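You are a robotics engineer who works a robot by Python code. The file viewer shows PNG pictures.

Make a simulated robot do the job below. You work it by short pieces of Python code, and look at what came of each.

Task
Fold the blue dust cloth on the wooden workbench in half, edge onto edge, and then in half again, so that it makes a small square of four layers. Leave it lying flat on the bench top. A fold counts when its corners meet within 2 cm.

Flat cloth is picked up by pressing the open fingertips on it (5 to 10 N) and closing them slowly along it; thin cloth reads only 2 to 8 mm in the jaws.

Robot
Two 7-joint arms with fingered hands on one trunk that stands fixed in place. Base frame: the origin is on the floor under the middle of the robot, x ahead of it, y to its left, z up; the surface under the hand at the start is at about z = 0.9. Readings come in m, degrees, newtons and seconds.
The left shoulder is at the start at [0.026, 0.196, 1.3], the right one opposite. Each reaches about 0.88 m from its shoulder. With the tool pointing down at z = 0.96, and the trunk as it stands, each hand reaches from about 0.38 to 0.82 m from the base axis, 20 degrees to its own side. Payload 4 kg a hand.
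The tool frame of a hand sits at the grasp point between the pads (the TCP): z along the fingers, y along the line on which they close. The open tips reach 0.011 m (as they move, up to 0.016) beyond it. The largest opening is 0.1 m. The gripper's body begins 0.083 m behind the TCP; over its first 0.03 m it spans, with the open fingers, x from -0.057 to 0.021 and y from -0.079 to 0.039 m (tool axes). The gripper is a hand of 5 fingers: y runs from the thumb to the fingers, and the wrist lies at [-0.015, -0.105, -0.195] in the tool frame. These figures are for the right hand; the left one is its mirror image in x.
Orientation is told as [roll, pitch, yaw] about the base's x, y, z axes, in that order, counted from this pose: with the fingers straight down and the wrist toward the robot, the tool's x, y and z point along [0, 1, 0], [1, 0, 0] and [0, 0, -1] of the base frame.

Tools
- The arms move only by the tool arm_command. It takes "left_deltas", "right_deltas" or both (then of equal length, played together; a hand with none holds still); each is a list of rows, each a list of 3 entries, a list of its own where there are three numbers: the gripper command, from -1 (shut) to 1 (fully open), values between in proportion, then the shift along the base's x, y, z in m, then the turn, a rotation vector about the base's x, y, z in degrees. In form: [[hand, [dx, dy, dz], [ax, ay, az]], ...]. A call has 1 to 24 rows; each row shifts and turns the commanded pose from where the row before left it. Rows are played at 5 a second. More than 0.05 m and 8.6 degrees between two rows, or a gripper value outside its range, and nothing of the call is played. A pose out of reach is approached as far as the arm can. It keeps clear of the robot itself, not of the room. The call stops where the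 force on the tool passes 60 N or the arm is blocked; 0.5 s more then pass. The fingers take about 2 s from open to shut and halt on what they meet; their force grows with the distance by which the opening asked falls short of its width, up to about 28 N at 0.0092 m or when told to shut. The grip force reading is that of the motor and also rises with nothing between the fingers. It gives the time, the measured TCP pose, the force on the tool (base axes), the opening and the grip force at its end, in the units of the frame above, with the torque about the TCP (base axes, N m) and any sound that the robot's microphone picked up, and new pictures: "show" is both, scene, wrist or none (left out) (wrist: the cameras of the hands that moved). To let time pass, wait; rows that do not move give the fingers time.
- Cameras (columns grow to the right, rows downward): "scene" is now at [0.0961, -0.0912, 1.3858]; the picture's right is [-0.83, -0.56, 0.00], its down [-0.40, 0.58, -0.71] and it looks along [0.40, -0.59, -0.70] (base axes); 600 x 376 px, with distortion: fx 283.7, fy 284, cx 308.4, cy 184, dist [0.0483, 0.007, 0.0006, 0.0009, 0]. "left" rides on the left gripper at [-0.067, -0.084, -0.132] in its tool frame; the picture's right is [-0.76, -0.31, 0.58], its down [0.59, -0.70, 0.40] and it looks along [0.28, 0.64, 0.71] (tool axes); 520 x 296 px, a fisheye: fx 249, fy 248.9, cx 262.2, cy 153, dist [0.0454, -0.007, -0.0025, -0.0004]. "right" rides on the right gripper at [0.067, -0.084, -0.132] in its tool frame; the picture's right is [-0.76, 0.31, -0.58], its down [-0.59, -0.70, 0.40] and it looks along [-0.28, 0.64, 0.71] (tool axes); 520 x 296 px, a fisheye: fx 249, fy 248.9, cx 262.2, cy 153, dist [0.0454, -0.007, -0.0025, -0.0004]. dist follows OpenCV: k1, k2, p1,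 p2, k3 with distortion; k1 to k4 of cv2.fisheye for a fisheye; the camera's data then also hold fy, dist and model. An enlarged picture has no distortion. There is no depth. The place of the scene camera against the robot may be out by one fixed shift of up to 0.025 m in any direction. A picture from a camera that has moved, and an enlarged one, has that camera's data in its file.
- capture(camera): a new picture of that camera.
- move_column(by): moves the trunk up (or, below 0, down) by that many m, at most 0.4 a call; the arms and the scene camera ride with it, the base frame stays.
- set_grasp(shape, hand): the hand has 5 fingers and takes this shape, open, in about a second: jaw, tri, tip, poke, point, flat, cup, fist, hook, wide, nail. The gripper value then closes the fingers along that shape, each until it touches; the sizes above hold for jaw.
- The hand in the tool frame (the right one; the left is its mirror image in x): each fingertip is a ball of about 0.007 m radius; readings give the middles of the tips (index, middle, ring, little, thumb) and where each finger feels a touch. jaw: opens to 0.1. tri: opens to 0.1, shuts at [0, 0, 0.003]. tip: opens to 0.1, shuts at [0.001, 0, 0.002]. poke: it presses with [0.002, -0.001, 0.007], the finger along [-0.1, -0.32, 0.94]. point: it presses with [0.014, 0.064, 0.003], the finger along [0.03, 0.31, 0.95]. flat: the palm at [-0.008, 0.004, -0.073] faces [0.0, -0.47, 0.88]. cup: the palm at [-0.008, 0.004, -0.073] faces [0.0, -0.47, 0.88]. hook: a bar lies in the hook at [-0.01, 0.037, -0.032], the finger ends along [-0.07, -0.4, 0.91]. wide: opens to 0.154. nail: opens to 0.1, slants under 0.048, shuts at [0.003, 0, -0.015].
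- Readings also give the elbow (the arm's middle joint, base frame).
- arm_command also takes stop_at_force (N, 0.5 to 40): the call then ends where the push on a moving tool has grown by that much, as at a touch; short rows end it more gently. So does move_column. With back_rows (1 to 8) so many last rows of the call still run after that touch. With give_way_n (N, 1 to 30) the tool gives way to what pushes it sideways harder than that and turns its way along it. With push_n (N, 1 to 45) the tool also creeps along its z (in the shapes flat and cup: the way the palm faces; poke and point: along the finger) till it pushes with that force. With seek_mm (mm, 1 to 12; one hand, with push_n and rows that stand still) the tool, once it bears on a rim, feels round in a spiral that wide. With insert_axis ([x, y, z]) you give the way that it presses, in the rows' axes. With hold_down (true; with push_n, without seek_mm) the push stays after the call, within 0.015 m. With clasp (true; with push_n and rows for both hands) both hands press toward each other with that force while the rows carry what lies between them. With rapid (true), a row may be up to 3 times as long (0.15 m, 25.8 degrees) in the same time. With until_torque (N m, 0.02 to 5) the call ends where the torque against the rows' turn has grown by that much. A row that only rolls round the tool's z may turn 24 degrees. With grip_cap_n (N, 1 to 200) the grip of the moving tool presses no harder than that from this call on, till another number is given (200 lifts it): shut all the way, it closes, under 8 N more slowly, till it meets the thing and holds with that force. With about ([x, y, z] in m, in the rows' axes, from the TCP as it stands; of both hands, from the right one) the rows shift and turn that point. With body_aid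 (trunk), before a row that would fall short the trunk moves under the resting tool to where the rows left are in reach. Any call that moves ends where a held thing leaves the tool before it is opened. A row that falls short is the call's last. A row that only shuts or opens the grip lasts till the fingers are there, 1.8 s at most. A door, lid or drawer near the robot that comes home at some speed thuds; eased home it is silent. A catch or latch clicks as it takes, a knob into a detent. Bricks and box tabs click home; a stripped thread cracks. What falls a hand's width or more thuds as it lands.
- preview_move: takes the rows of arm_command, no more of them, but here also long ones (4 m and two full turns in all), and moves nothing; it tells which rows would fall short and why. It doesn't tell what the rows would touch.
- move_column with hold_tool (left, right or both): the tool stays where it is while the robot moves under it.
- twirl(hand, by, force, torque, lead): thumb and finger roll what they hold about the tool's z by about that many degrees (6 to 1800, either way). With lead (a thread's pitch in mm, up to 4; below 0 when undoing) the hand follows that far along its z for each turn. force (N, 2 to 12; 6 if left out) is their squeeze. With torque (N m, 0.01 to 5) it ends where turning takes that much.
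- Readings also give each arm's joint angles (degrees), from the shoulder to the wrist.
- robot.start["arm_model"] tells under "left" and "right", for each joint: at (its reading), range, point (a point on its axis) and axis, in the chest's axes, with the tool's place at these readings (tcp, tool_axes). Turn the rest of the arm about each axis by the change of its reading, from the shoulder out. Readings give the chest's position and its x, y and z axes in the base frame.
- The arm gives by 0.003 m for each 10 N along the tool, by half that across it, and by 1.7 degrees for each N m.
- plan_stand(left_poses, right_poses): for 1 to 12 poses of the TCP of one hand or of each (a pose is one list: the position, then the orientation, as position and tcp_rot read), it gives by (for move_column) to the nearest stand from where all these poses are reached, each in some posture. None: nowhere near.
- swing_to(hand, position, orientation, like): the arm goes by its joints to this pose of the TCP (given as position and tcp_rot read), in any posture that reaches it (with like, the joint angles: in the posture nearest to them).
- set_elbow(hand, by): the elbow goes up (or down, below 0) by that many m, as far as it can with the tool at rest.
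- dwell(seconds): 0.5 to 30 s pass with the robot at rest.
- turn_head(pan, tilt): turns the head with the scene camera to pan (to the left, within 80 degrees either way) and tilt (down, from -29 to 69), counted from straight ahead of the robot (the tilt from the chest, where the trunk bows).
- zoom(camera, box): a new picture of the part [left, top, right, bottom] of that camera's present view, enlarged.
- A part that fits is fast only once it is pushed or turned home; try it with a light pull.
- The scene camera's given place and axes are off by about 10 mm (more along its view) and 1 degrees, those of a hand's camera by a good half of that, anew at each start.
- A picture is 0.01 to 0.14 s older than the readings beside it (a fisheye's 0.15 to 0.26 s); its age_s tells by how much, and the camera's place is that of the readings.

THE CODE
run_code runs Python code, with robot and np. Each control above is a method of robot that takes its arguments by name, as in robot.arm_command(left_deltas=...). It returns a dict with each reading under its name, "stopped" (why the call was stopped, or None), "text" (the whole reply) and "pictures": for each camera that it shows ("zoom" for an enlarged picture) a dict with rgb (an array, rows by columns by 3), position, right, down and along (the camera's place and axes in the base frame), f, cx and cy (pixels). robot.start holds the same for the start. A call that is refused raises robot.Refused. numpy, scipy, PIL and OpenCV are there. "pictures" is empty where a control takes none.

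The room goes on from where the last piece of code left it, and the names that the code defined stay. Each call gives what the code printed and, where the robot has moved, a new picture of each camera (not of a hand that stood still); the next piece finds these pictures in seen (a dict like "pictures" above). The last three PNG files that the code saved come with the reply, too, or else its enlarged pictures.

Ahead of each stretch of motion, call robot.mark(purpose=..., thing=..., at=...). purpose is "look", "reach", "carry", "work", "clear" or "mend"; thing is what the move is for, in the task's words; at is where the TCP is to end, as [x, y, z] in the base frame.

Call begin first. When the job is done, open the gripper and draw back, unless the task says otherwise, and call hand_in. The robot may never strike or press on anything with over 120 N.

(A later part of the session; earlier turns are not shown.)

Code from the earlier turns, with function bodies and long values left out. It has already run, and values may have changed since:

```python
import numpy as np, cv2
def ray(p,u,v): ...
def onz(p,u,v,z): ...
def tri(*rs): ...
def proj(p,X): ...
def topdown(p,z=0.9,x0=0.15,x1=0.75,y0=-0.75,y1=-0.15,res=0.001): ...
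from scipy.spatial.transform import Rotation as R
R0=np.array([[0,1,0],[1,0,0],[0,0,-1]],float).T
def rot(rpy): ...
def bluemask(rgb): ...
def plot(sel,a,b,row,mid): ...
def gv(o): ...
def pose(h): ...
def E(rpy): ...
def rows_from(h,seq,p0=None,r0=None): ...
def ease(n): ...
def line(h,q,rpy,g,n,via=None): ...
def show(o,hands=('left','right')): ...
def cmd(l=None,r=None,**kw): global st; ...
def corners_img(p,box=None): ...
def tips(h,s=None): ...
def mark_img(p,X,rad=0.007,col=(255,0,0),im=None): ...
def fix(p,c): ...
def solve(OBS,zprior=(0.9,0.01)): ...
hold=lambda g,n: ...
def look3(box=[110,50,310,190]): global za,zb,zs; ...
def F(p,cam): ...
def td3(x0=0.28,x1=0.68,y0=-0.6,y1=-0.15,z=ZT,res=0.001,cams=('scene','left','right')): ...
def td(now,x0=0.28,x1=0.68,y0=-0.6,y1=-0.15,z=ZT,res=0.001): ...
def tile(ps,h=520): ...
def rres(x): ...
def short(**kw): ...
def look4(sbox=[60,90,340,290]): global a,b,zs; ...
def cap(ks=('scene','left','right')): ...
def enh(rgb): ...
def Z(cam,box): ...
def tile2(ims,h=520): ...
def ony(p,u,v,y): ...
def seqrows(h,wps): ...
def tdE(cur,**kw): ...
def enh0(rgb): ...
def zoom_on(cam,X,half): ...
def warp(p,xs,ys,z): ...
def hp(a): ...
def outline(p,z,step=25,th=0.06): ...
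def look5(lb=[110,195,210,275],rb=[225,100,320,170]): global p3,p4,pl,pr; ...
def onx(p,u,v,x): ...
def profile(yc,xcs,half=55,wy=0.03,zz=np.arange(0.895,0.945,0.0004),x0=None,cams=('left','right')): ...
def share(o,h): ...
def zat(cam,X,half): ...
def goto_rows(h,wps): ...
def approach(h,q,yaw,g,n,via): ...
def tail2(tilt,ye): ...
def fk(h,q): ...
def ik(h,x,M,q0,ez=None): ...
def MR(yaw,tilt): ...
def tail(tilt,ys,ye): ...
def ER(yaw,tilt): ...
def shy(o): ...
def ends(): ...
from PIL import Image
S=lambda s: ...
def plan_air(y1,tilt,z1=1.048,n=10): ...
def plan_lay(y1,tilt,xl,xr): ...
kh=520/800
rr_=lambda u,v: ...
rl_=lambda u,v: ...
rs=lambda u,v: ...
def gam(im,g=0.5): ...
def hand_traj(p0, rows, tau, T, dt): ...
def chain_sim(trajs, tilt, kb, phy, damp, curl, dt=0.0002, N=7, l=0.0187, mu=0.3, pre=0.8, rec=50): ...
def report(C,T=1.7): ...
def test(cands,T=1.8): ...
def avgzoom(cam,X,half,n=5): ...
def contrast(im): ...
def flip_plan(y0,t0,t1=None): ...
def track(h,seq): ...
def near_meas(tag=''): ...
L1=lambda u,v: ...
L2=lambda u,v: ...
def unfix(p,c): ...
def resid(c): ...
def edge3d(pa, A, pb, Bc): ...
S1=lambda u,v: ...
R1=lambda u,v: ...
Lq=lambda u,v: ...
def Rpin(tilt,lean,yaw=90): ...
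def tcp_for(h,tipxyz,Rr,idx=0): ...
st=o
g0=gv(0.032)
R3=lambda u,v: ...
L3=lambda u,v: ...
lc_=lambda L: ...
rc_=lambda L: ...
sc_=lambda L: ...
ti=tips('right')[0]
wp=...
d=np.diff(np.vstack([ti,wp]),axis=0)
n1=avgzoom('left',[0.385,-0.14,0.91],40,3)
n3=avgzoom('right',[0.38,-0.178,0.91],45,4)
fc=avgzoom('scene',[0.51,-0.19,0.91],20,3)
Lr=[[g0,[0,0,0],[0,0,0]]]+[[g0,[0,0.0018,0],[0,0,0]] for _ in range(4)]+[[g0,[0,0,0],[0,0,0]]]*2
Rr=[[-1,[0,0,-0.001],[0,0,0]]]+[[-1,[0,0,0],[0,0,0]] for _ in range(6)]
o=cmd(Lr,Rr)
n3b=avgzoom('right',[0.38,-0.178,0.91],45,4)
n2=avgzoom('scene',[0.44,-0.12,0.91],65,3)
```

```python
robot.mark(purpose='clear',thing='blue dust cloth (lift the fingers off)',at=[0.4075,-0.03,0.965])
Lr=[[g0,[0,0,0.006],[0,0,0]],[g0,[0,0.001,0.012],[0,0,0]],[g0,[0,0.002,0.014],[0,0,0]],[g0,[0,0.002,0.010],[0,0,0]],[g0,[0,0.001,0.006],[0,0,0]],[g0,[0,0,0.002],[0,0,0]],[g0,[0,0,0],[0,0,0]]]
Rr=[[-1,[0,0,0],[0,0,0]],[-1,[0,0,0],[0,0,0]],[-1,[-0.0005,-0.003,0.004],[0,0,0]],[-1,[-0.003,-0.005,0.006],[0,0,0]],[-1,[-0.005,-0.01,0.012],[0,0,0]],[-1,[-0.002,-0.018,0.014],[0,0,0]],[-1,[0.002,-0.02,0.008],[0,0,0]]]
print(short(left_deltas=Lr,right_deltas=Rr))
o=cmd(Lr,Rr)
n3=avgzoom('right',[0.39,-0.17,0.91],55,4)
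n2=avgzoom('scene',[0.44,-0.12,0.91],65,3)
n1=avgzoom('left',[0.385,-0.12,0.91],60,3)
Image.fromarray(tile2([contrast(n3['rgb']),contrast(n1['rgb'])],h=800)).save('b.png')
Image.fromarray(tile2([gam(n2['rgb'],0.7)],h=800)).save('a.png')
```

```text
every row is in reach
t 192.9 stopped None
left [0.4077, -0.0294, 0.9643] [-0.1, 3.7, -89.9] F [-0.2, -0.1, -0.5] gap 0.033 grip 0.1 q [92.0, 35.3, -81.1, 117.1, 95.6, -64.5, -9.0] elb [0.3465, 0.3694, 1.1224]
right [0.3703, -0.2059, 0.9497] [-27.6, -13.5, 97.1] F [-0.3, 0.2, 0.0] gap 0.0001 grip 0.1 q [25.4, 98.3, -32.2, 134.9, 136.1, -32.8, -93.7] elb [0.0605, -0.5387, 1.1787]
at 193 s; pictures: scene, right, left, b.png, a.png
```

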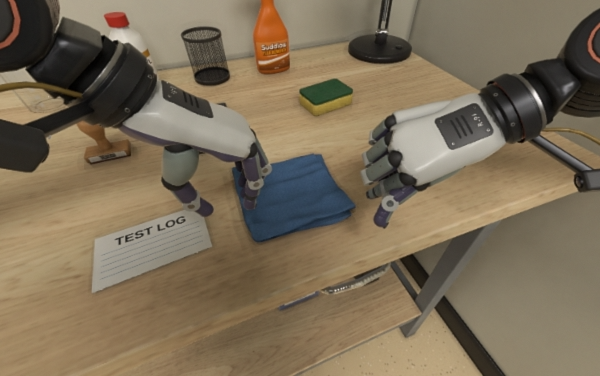

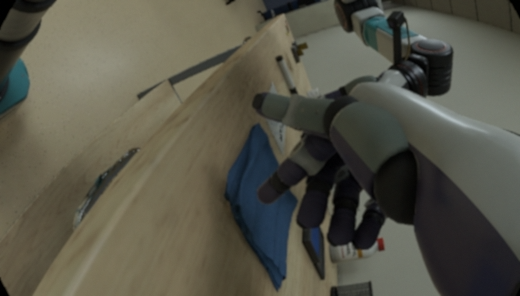

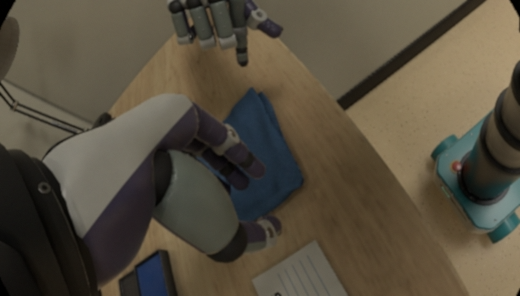

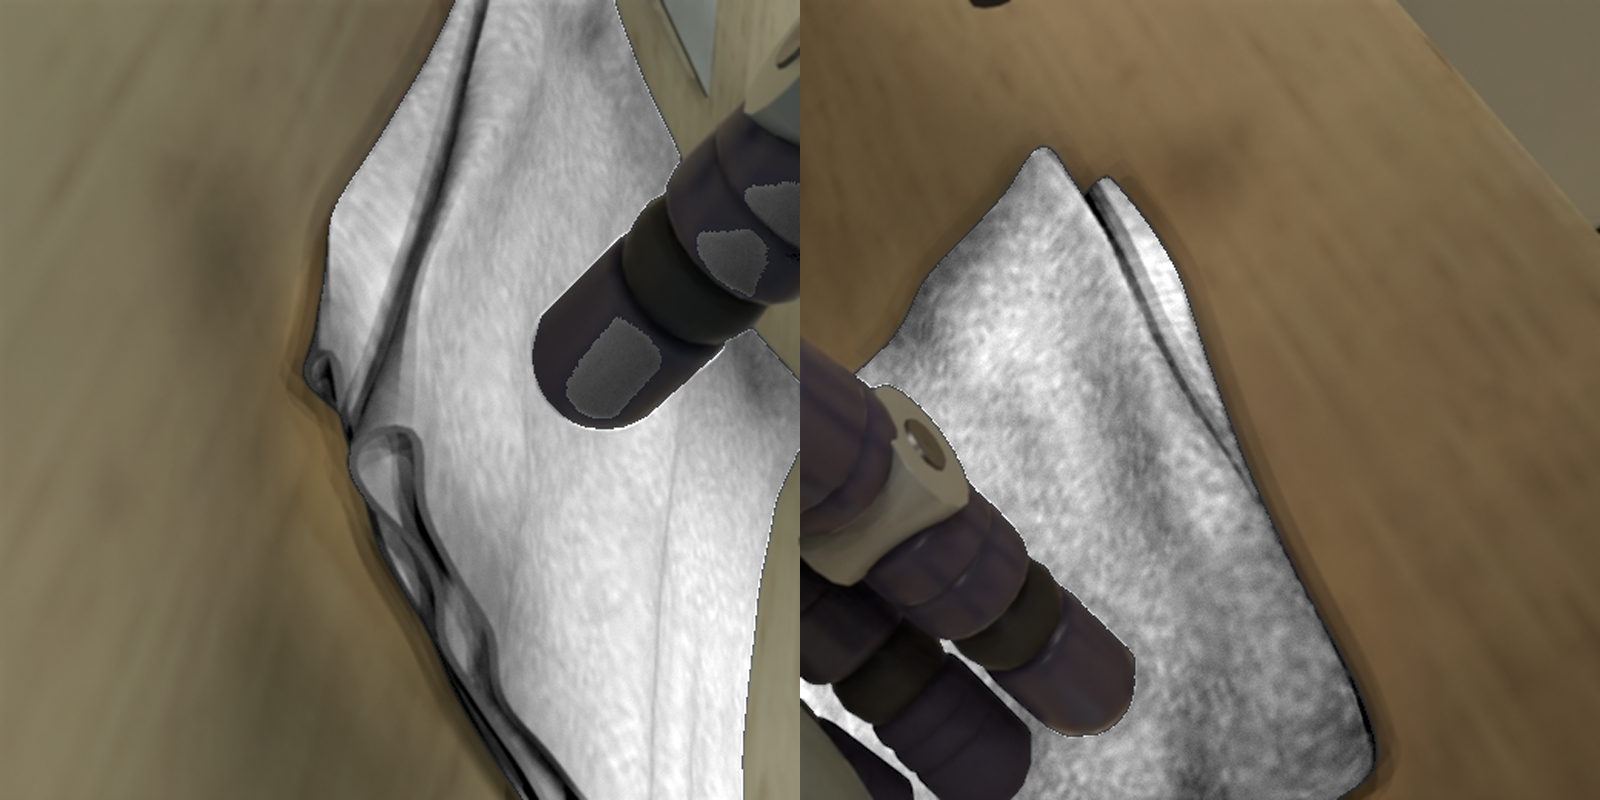

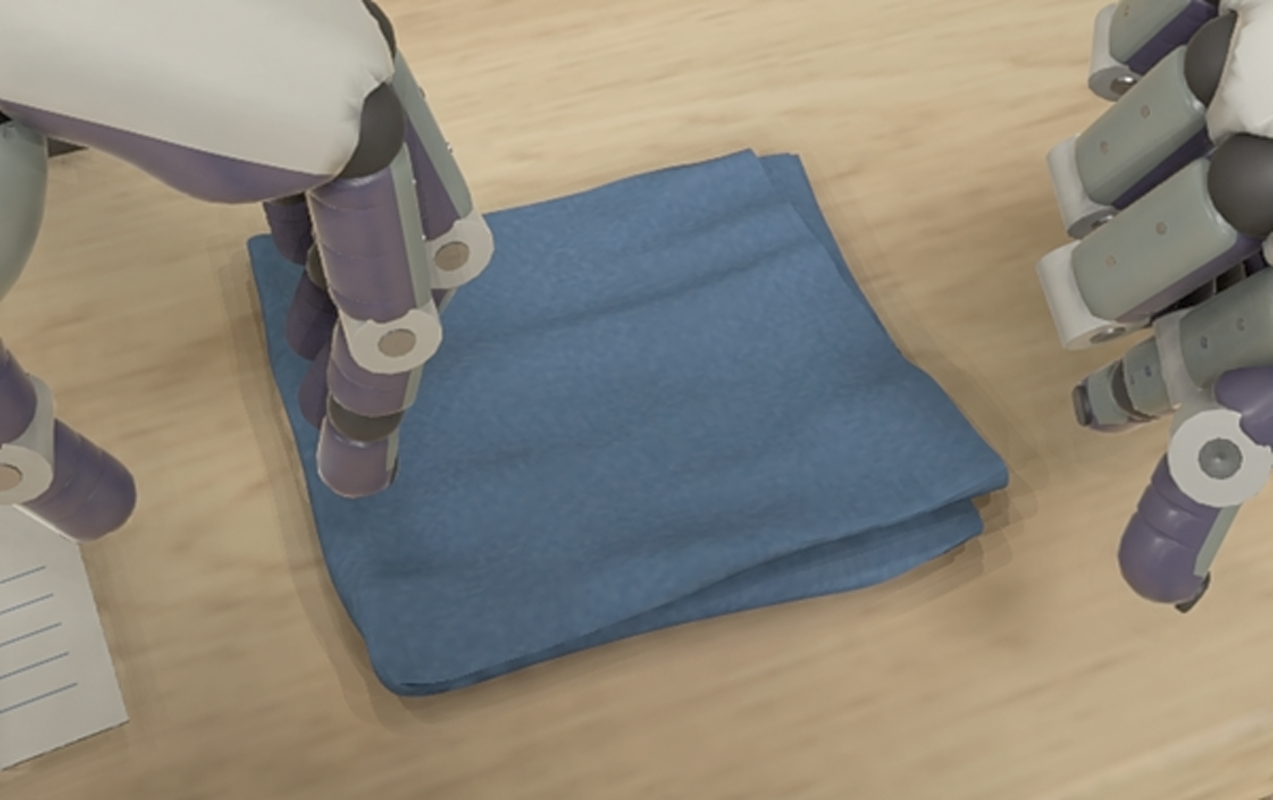

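```python
R3=lambda u,v:ray(n3,u*kh,v*kh); L3=lambda u,v:ray(n1,(u-800)*kh,v*kh); k8=n2['rgb'].shape[0]/800; S3=lambda u,v:ray(n2,u*k8,v*k8)
bn=tri(R3(312,362),L3(1106,180),S3(980,528)); tn=tri(R3(395,430),L3(1045,148),S3(1007,475)); print('bottom',bn,'top',tn,np.linalg.norm(bn[0]-tn[0]))
f3=dict(Z('right',[250,246,300,296])); f3['rgb']=np.mean([Z('right',[250,246,300,296])['rgb'].astype(float) for _ in range(6)],0).astype(np.uint8)
fc=avgzoom('scene',[0.51,-0.185,0.91],18,5)
Image.fromarray(tile2([gam(f3['rgb'],0.55),contrast(f3['rgb'])],h=800)).save('b.png')
Image.fromarray(tile2([contrast(fc['rgb'])],h=700)).save('a.png')
```

```text
bottom (array([ 0.3785, -0.1787,  0.9077]), [0.002971753124009432, 0.002668213209148766, 0.002830715878267615]) top (array([ 0.3836, -0.1863,  0.9173]), [0.0022513680301113606, 0.0024284085662866772, 0.0022633512317388506]) 0.013224435552159092
at 193 s; pictures: b.png, a.png
```

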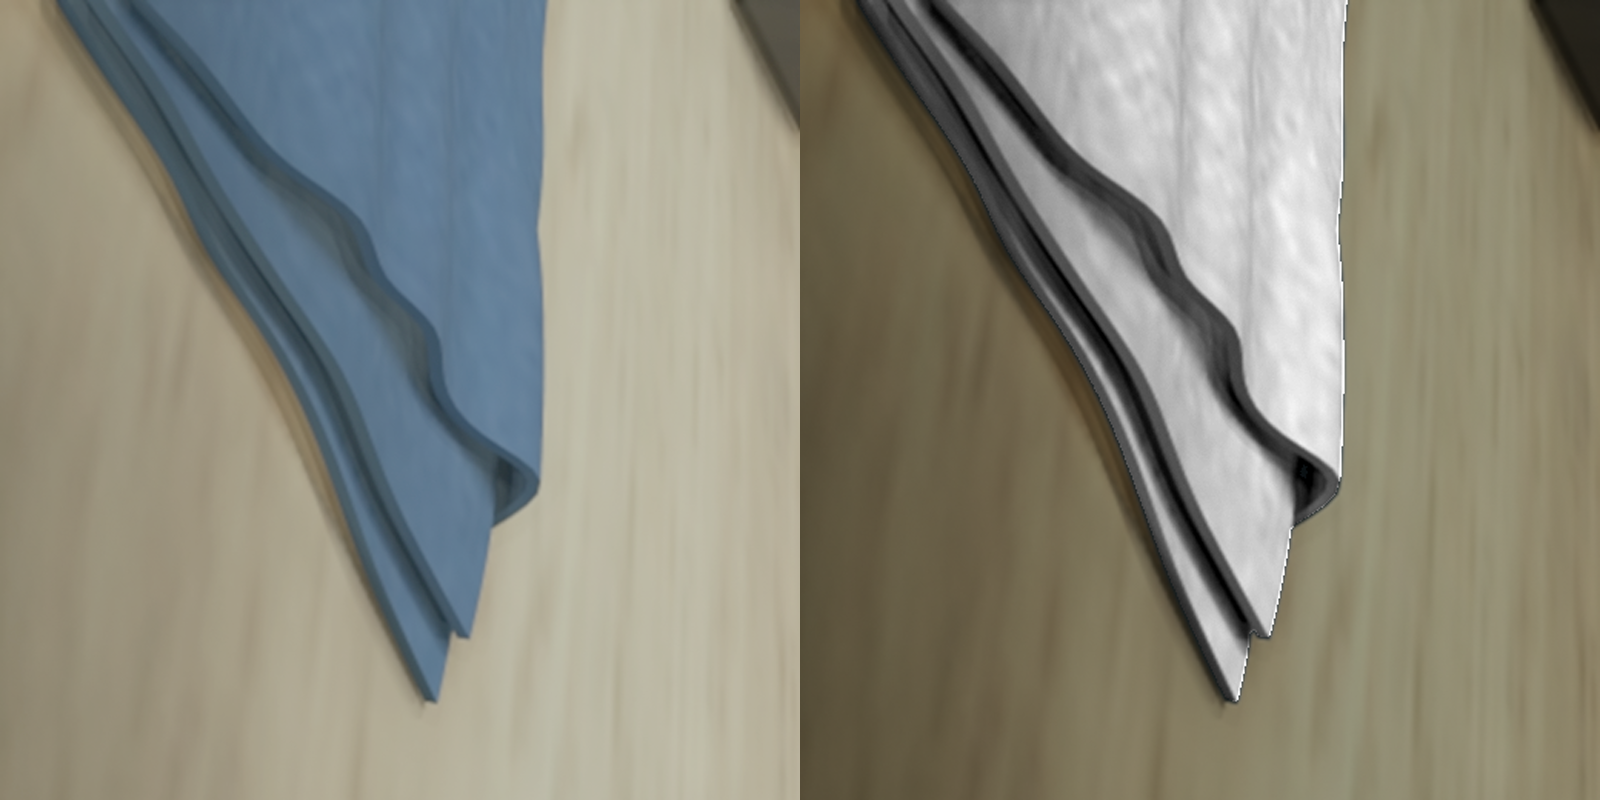

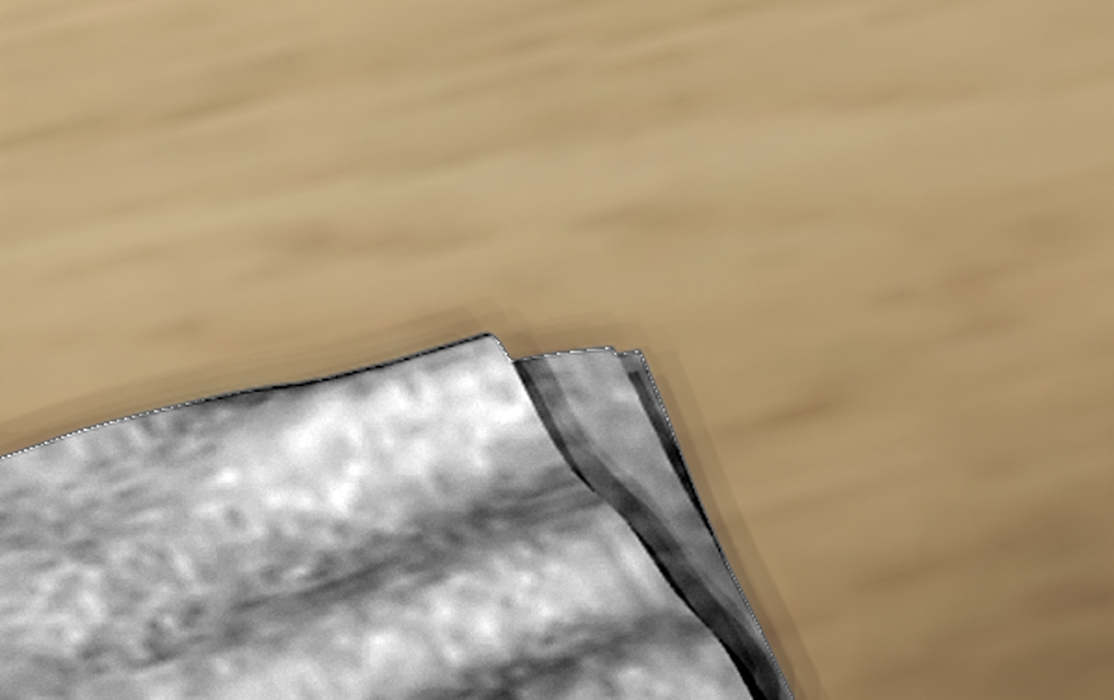

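```python
k7s=fc['rgb'].shape[0]/700
Rf=lambda u,v:ray(f3,u*kh,v*kh); Sf=lambda u,v:ray(fc,u*k7s,v*k7s)
Cc=tri(Rf(466,636),Sf(612,348)); Dc=tri(Rf(434,700),Sf(641,351)); Bh=tri(Rf(538,485),Sf(491,335))
print('C',Cc,'\nD',Dc,'\nB hump',Bh)
for x in (0.505,0.51,0.515,0.52): print('B tip',onx(f3,495*kh,525*kh,x))
def az(cam,box,n=8):
    ps=[Z(cam,box) for _ in range(n)]; q=dict(ps[0]); q['rgb']=np.mean([p['rgb'].astype(float) for p in ps],0).astype(np.uint8); return q
g1=az('right',[228,205,278,255]); g2=az('right',[243,232,293,282])
Image.fromarray(tile2([contrast(g1['rgb']),contrast(g2['rgb'])],h=900)).save('b.png')
```

```text
C (array([ 0.5177, -0.1926,  0.9028]), [0.0009547452332860463, 0.0009547452332858624]) 
D (array([ 0.5201, -0.1966,  0.8995]), [0.0010347975187555338, 0.0010347975187555206]) 
B hump (array([ 0.5166, -0.1807,  0.9088]), [0.0007548528317324273, 0.0007548528317324685])
B tip [ 0.505  -0.1894  0.9089]
B tip [ 0.51   -0.1868  0.9069]
B tip [ 0.515  -0.1843  0.9049]
B tip [ 0.52   -0.1817  0.9029]
at 193 s; pictures: b.png
```

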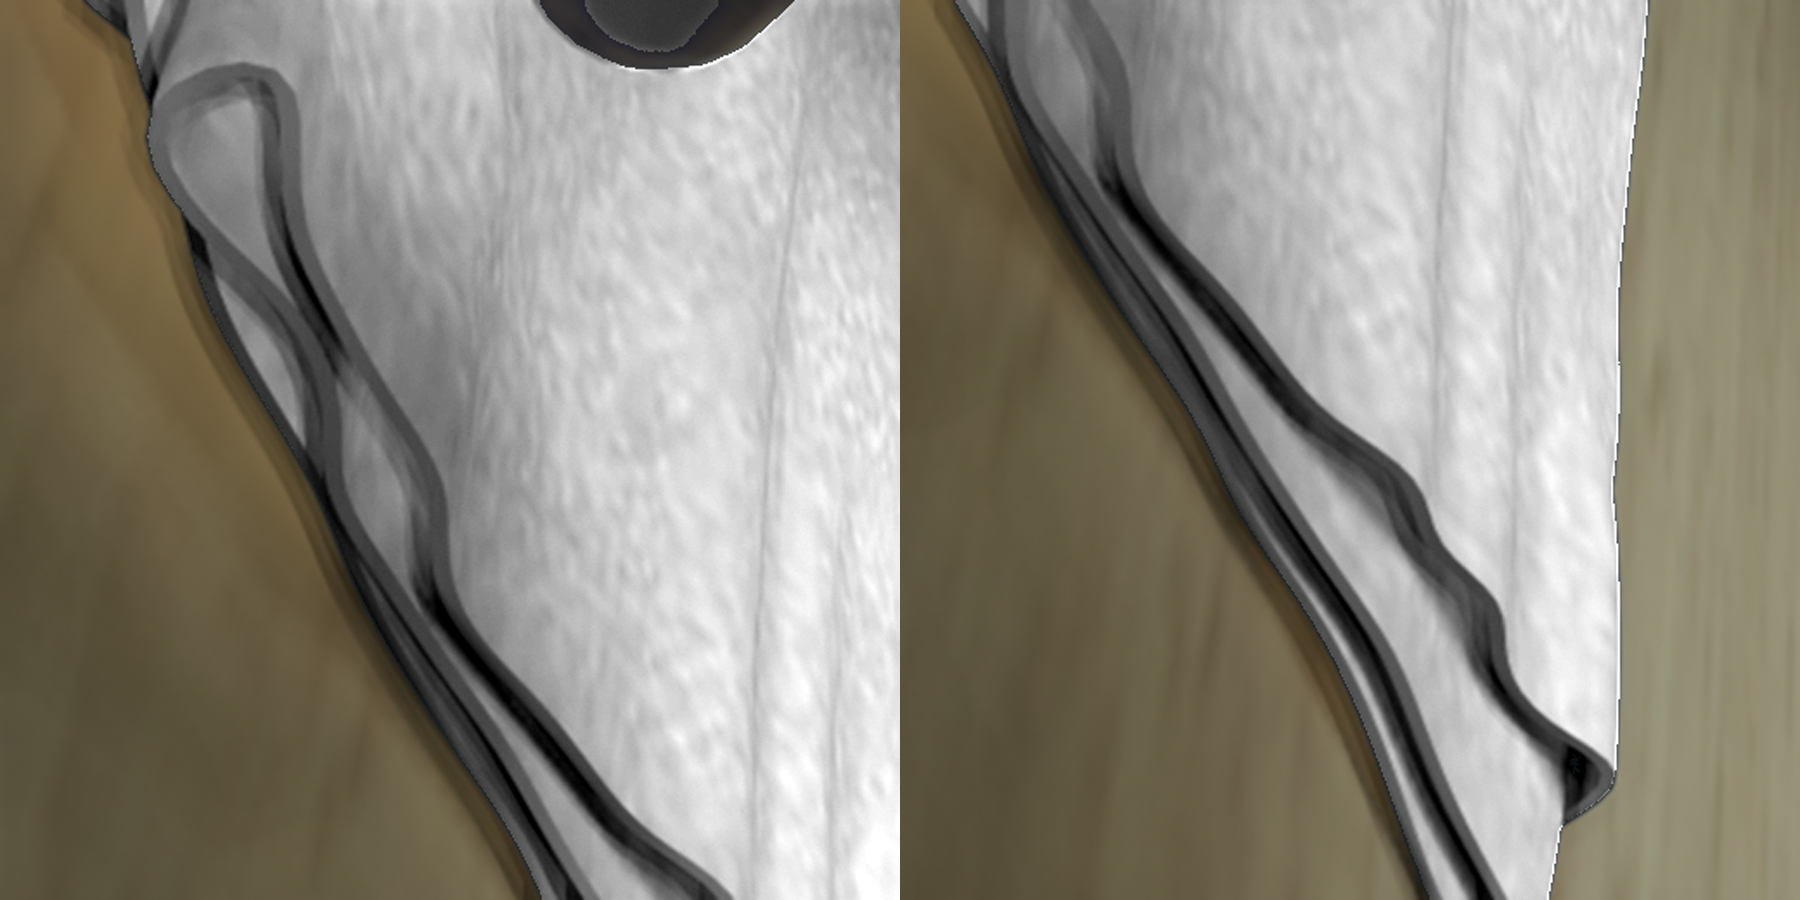

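```python
print('lamp base',[onz(F(seen['scene'],'scene'),u,v,0.9).round(3) for u,v in [(350,52),(380,62),(411,52)]], 'sponge',[onz(F(seen['scene'],'scene'),u,v,0.9).round(3) for u,v in [(300,103),(316,116),(353,103)]])
from scipy.spatial.transform import Slerp
def Rlook(tilt,lean,gam_): return R.from_rotvec([0,0,gam_],degrees=True)*Rpin(tilt,lean)
def parts(p,Rr):
    M=Rr.as_matrix()@R0
    return dict(cam=p+M@[0.067,-0.084,-0.132],wrist=p+M@[-0.015,-0.105,-0.195],tips=p+np.array(st['right_fingertips'])@M.T,axis=M@[-0.28,0.64,0.71],M=M)
def look_path(camxyz,Rf_,n=9,lift=0.012):
    pr,rr=pose('right'); M=Rf_.as_matrix()@R0; pf=np.array(camxyz)-M@[0.067,-0.084,-0.132]
    sl=Slerp([0,1],R.concatenate([rr,Rf_])); seq=[]
    for i in range(n):
        s=S((i+1)/n); p=pr+(pf-pr)*s+np.array([0,-0.02,lift])*np.sin(np.pi*s); seq.append((-1,p,sl(s)))
    return seq
CP=np.array(st['chest position'])
for tilt,lean,gm,cam_ in [(25,48,32,(0.55,-0.41,0.947)),(35,35,25,(0.55,-0.41,0.947)),(30,42,25,(0.545,-0.41,0.947))]:
    Rf_=Rlook(tilt,lean,gm); seq=look_path(cam_,Rf_,n=10); P_=parts(seq[-1][1],Rf_)
    print(tilt,lean,gm,'tcp',seq[-1][1].round(3),'wrist',P_['wrist'].round(3),'tips',P_['tips'].round(3).tolist(),'axis',P_['axis'].round(2))
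    d=P_['M'].T@(np.array([0.512,-0.19,0.903])-P_['cam']); 
    print('  in cam',np.degrees(np.arctan2([d@[-0.76,0.31,-0.58],d@[-0.59,-0.70,0.40]],d@[-0.28,0.64,0.71])).round(0))
    rows=rows_from('right',seq); print('  ',short(right_deltas=rows),np.linalg.norm([r_[1] for r_ in rows],axis=1).max().round(3),np.linalg.norm([r_[2] for r_ in rows],axis=1).max().round(1))
    tk=track('right',seq); print('  ',tk[-1][0].round(0),tk[-1][2].round(2),'min elbow y',min(t_[2][1] for t_ in tk).round(2),'min cam z',min(parts(p,r_)['cam'][2] for _,p,r_ in seq).round(3))
```

```text
lamp base [array([ 0.906, -0.457,  0.9  ]), array([ 0.816, -0.498,  0.9  ]), array([ 0.842, -0.615,  0.9  ])] sponge [array([ 0.694, -0.225,  0.9  ]), array([ 0.635, -0.236,  0.9  ]), array([ 0.653, -0.33 ,  0.9  ])]
25 48 32 tcp [ 0.571 -0.241  0.94 ] wrist [ 0.59  -0.439  1.04 ] tips [[0.566, -0.237, 0.94], [0.574, -0.268, 0.964], [0.584, -0.272, 0.979], [0.585, -0.274, 0.991], [0.513, -0.251, 0.941]] axis [-0.07  0.99 -0.04]
  in cam [-9. -6.]
   every row is in reach 0.031 6.5
   [  61.   45.  -38.   60.  129. -101. -136.] [ 0.27 -0.42  1.01] min elbow y -0.54 min cam z 0.947
35 35 25 tcp [ 0.57  -0.241  0.936] wrist [ 0.613 -0.44   1.026] tips [[0.564, -0.237, 0.937], [0.579, -0.268, 0.958], [0.592, -0.272, 0.97], [0.596, -0.274, 0.981], [0.513, -0.251, 0.952]] axis [-0.07  0.99 -0.02]
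  in cam [-11.  -3.]
   every row is in reach 0.03 5.9
   [  65.   40.  -41.   49.  130. -107. -126.] [ 0.3  -0.4   1.02] min elbow y -0.54 min cam z 0.947
30 42 25 tcp [ 0.575 -0.243  0.938] wrist [ 0.595 -0.442  1.035] tips [[0.57, -0.239, 0.938], [0.58, -0.27, 0.961], [0.591, -0.274, 0.974], [0.594, -0.277, 0.986], [0.517, -0.249, 0.946]] axis [-0.02  1.   -0.03]
  in cam [-10.  -6.]
   every row is in reach 0.031 5.7
   [  61.   44.  -39.   58.  130. -100. -130.] [ 0.28 -0.42  1.01] min elbow y -0.54 min cam z 0.947
at 193 s; pictures: scene
```

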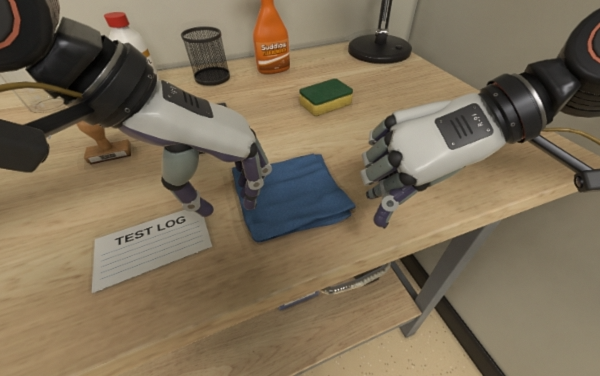

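```python
Rf_=Rlook(30,42,25); seq=look_path((0.545,-0.41,0.949),Rf_,n=10)
robot.mark(purpose='look',thing='blue dust cloth (the two hidden far corners)',at=[float(v) for v in seq[-1][1]])
o=cmd(None,rows_from('right',seq))
v1=avgzoom('right',[0.51,-0.19,0.905],28,8)
v2=avgzoom('right',[0.45,-0.185,0.905],75,5)
Image.fromarray(tile2([gam(v1['rgb'],0.55),contrast(v1['rgb'])],h=900)).save('a.png')
Image.fromarray(tile2([gam(v2['rgb'],0.55)],h=1000)).save('b.png')
print(v1['position'],v1['right'],v1['down'])
```

```text
t 195.4 stopped None
right [0.5763, -0.242, 0.9402] [-45.8, -21.9, 136.0] F [-0.2, -1.3, -0.4] gap 0.0001 grip 0.0 q [60.6, 42.9, -36.0, 57.7, 127.8, -101.1, -128.7] elb [0.2803, -0.4176, 1.0078]
[ 0.5453 -0.3981  0.9438] [0.1275 0.0306 0.9914] [ 0.9918  0.0021 -0.1276]
at 195 s; pictures: scene, right, a.png, b.png
```

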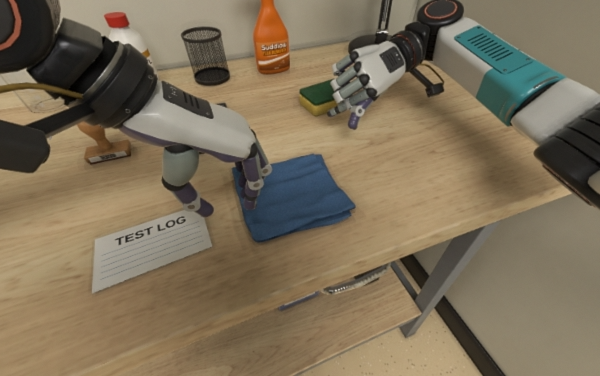

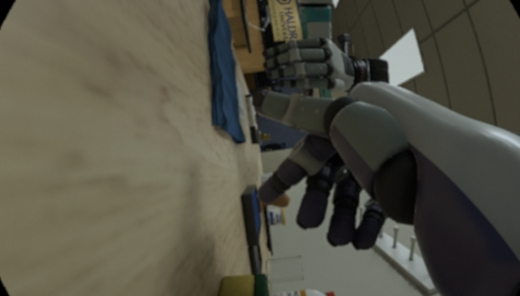

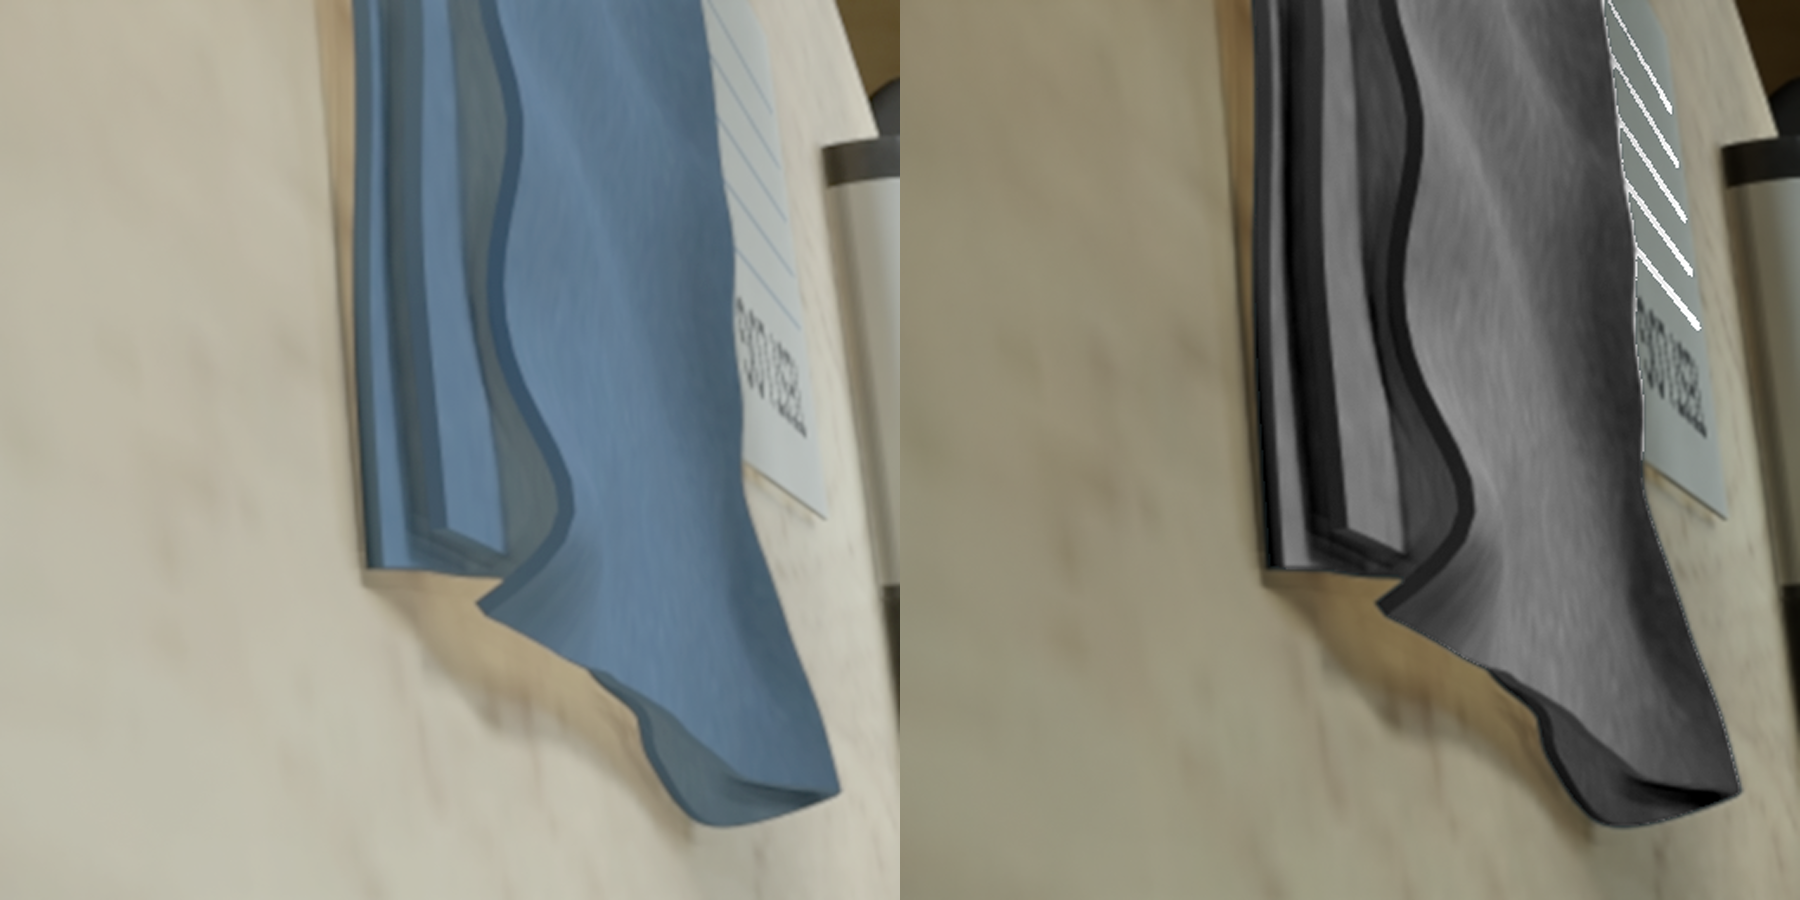

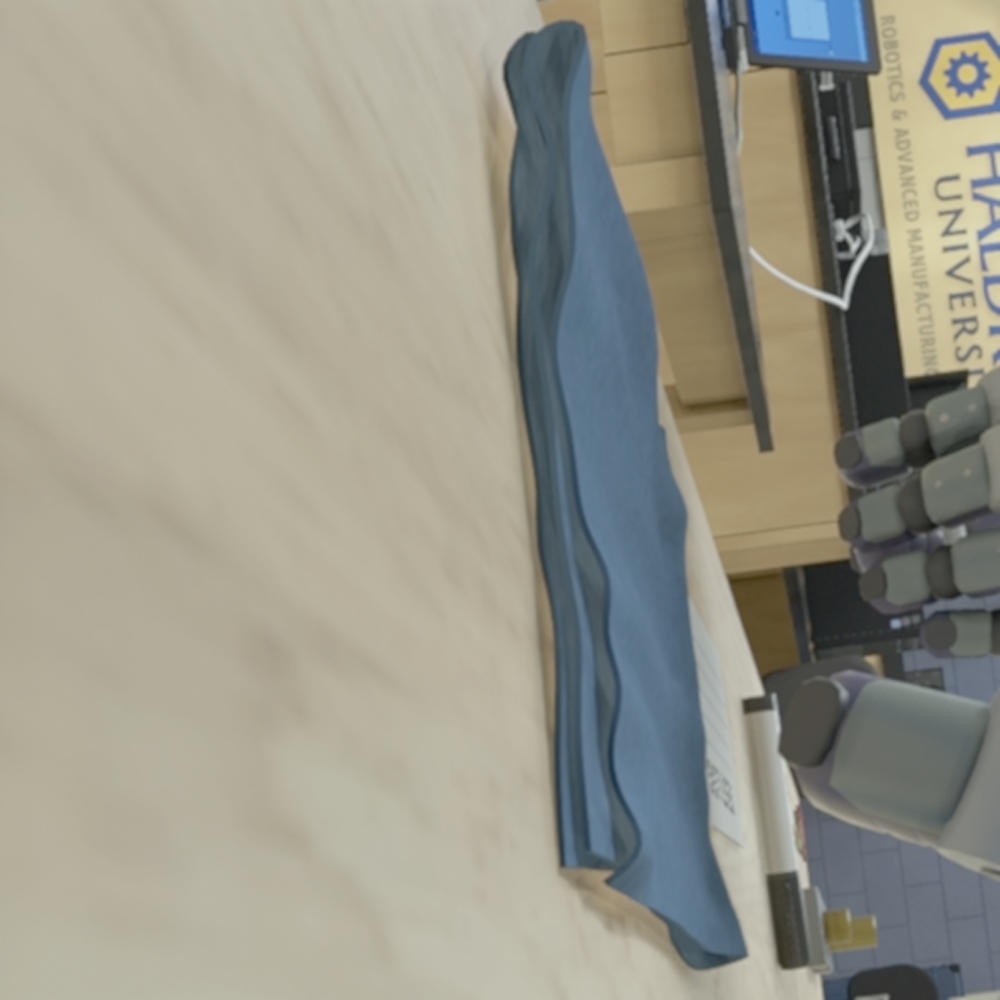

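```python
k9=520/900; V1=lambda u,v:ray(v1,u*k9,v*k9)
C3=tri(V1(440,530),Rf(466,636),Sf(612,348)); D3=tri(V1(373,568),Rf(434,700),Sf(641,351)); H3_=tri(V1(568,505),Rf(538,485))
print(C3,D3,H3_,sep='\n')
C2=tri(V1(440,530),Rf(466,636))[0]; D2=tri(V1(373,568),Rf(434,700))[0]; print(C2,D2)
for y in (-0.186,-0.183,-0.180,-0.177):
    X=ony(v1,481*k9,605*k9,y); print(X,proj(f3,X)[0]/kh,np.linalg.norm(X-C2).round(4),np.linalg.norm(X-D2).round(4))
w1=avgzoom('right',[0.495,-0.193,0.901],25,16); w2=avgzoom('right',[0.455,-0.19,0.901],25,16); w3=avgzoom('right',[0.41,-0.185,0.903],25,16)
def rot90(im): return np.ascontiguousarray(np.rot90(im,1))
def prep(w):
    im=rot90(w['rgb']); im=im[120:400]; im=cv2.resize(im,(1560,840),interpolation=cv2.INTER_CUBIC); x=im.astype(float)/255
    return (255*((x-0.03)*2.6).clip(0,1)**0.7).astype(np.uint8)
Image.fromarray(prep(w1)).save('a.png'); Image.fromarray(prep(w2)).save('b.png'); Image.fromarray(prep(w3)).save('c.png')
```

```text
(array([ 0.5154, -0.1929,  0.9037]), [0.001208026287406051, 0.00091394759558637, 0.0018410033413033392])
(array([ 0.5177, -0.1968,  0.9003]), [0.0012828611386171045, 0.0008870525558289441, 0.0019454767749621992])
(array([ 0.5121, -0.1826,  0.9098]), [1.1340727918100738e-05, 1.1340727918073874e-05])
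[ 0.5143 -0.1936  0.9034] [ 0.5166 -0.1975  0.8999]
[ 0.5182 -0.186   0.904 ] [496.3177 564.8286] 0.0086 0.0123
[ 0.5178 -0.183   0.9034] [491.1993 527.4333] 0.0112 0.015
[ 0.5174 -0.18    0.9029] [486.1745 490.7209] 0.014 0.0178
[ 0.5171 -0.177   0.9023] [481.2406 454.673 ] 0.0169 0.0207
at 195 s; pictures: a.png, b.png, c.png
```

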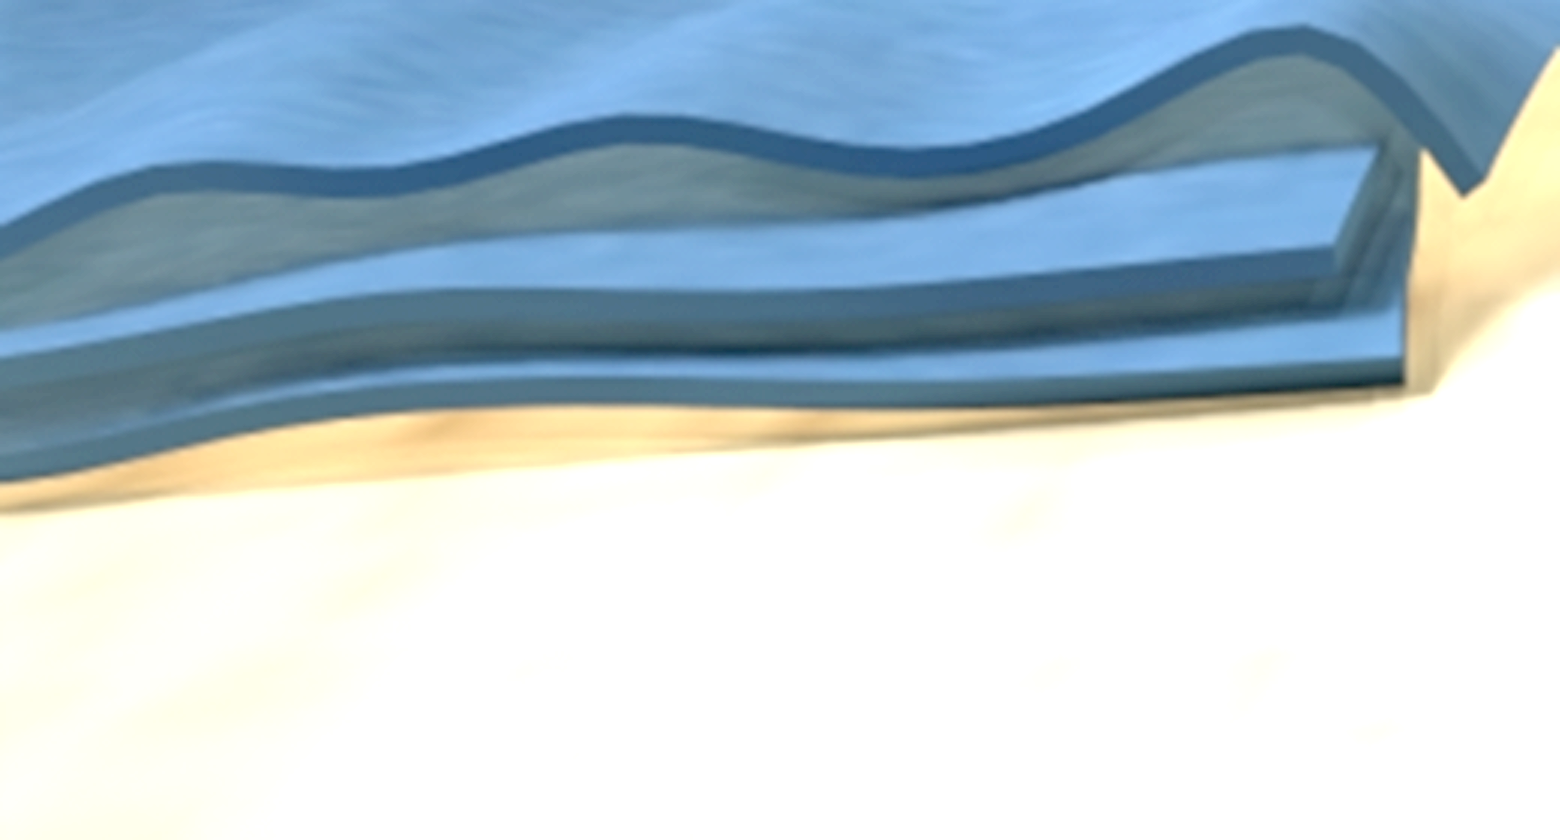

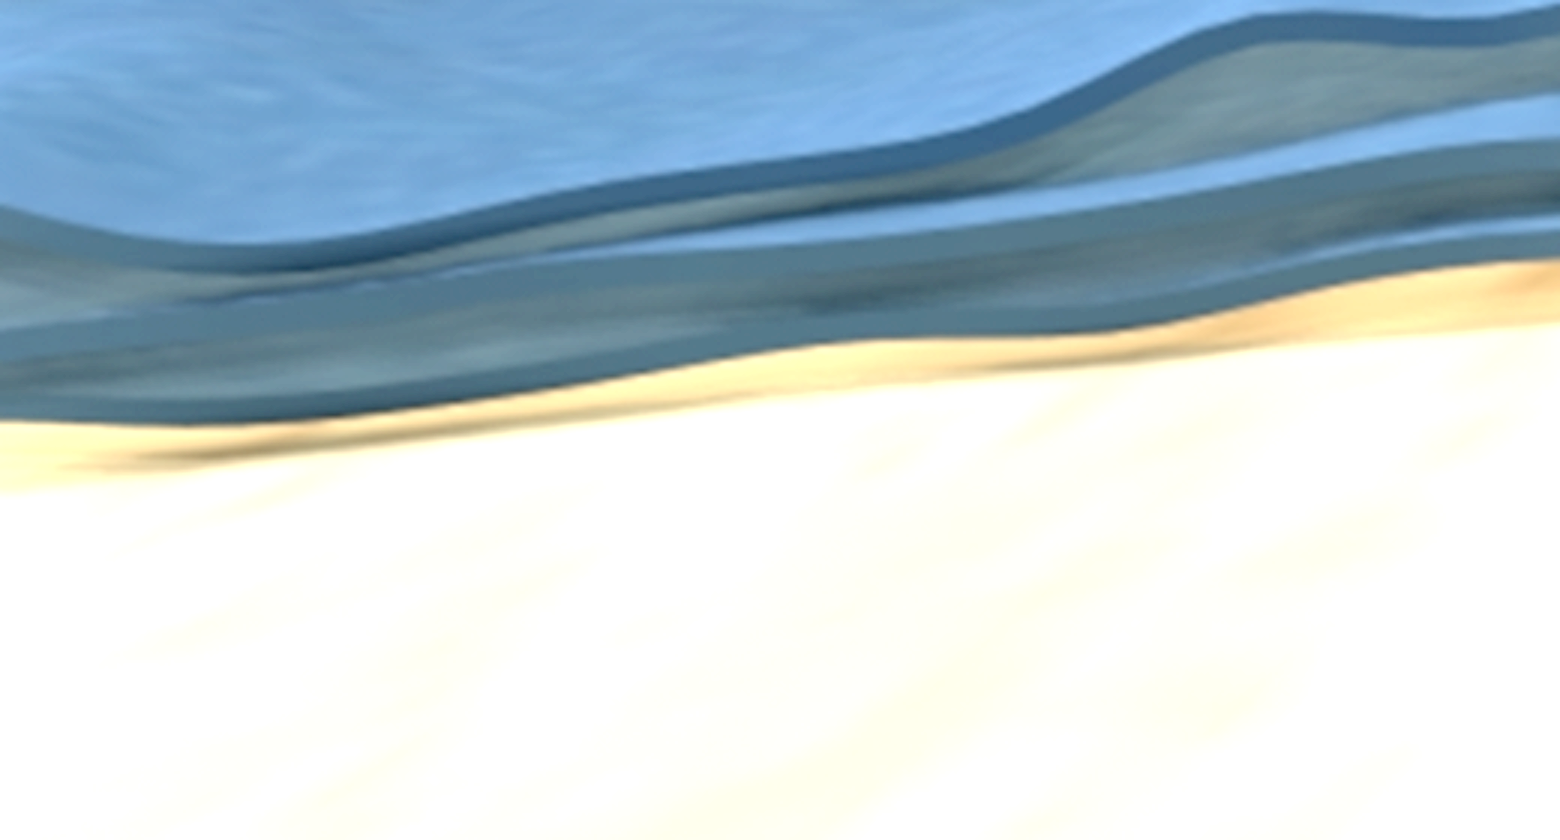

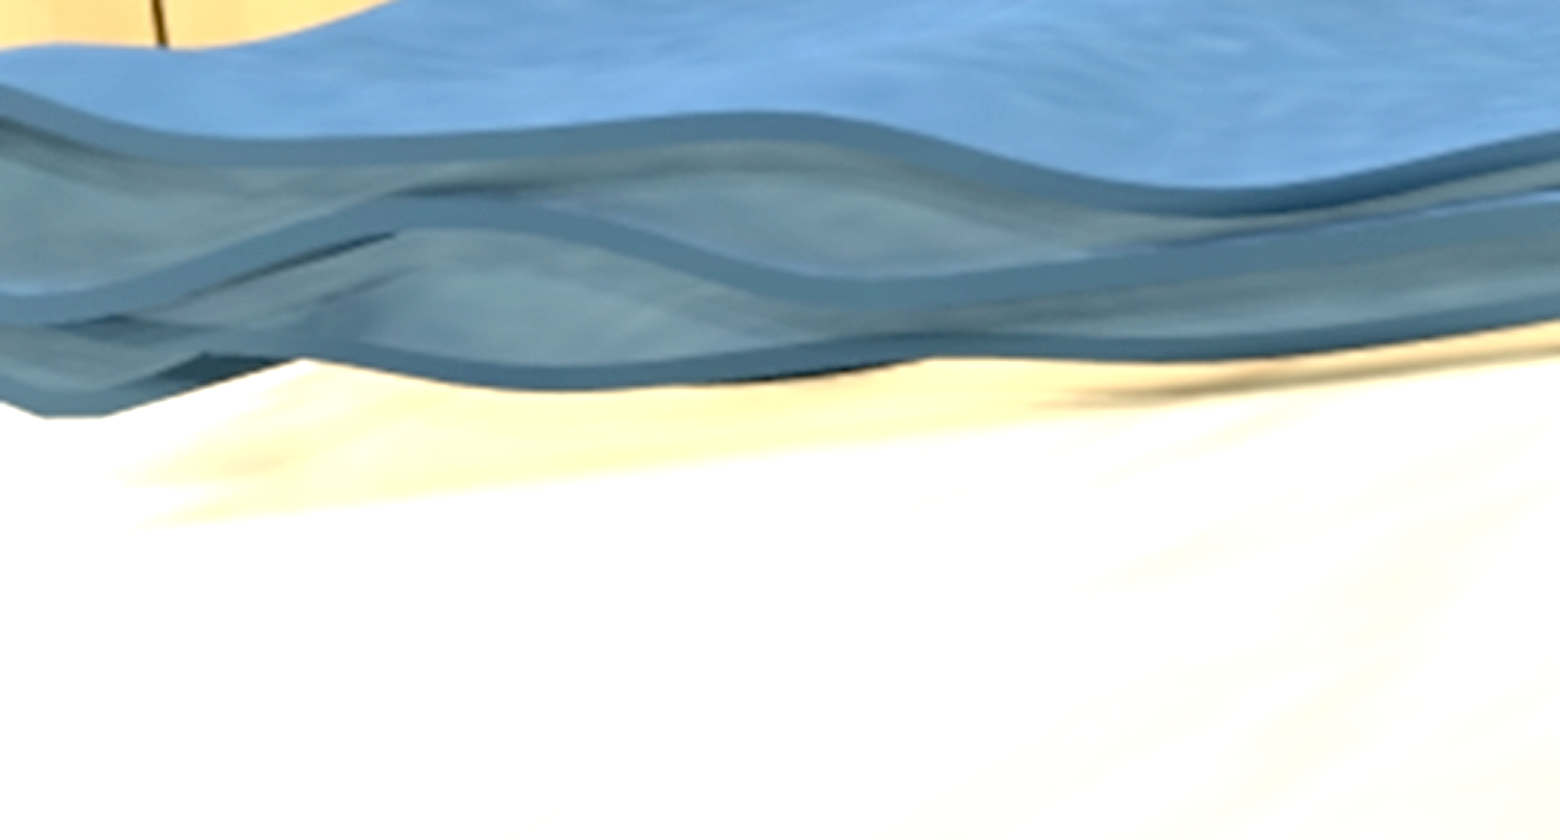

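```python
k10=520/1000
print('near corner top',ony(v2,585*k10,25*k10,-0.186))
print('near corner bottom',ony(v2,506*k10,70*k10,-0.178))
print('crease near end',ony(v2,686*k10,520*k10,-0.047))
print('crease far end',ony(v2,746*k10,955*k10,-0.054))
print('near edge',[onx(v2,u*k10,v*k10,0.39).round(3) for u,v in [(628,215),(655,320),(665,430)]])
print('B layer edge',[ony(v2,u*k10,v*k10,-0.186).round(3) for u,v in [(575,230),(560,350),(607,590),(640,850)]])
now=cap()
im=td({'scene':now['scene']},x0=0.34,x1=0.57,y0=-0.23,y1=0.0,z=0.91,res=0.0003)
Image.fromarray(im).save('a.png'); print(im.shape)
w4=avgzoom('right',[0.525,-0.09,0.908],25,12)
x=rot90(w4['rgb']).astype(float)/255
Image.fromarray(cv2.resize((255*(x*1.8).clip(0,1)**0.7).astype(np.uint8),(1000,1000),interpolation=cv2.INTER_CUBIC)).save('b.png')
```

```text
near corner top [ 0.3824 -0.186   0.9182]
near corner bottom [ 0.3816 -0.178   0.9033]
crease near end [ 0.4089 -0.047   0.9113]
crease far end [ 0.5248 -0.054   0.9131]
near edge [array([ 0.39 , -0.148,  0.917]), array([ 0.39 , -0.111,  0.916]), array([ 0.39 , -0.059,  0.91 ])]
B layer edge [array([ 0.415, -0.186,  0.912]), array([ 0.433, -0.186,  0.908]), array([ 0.472, -0.186,  0.91 ]), array([ 0.514, -0.186,  0.91 ])]
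(767, 767, 3)
at 195 s; pictures: a.png, b.png
```

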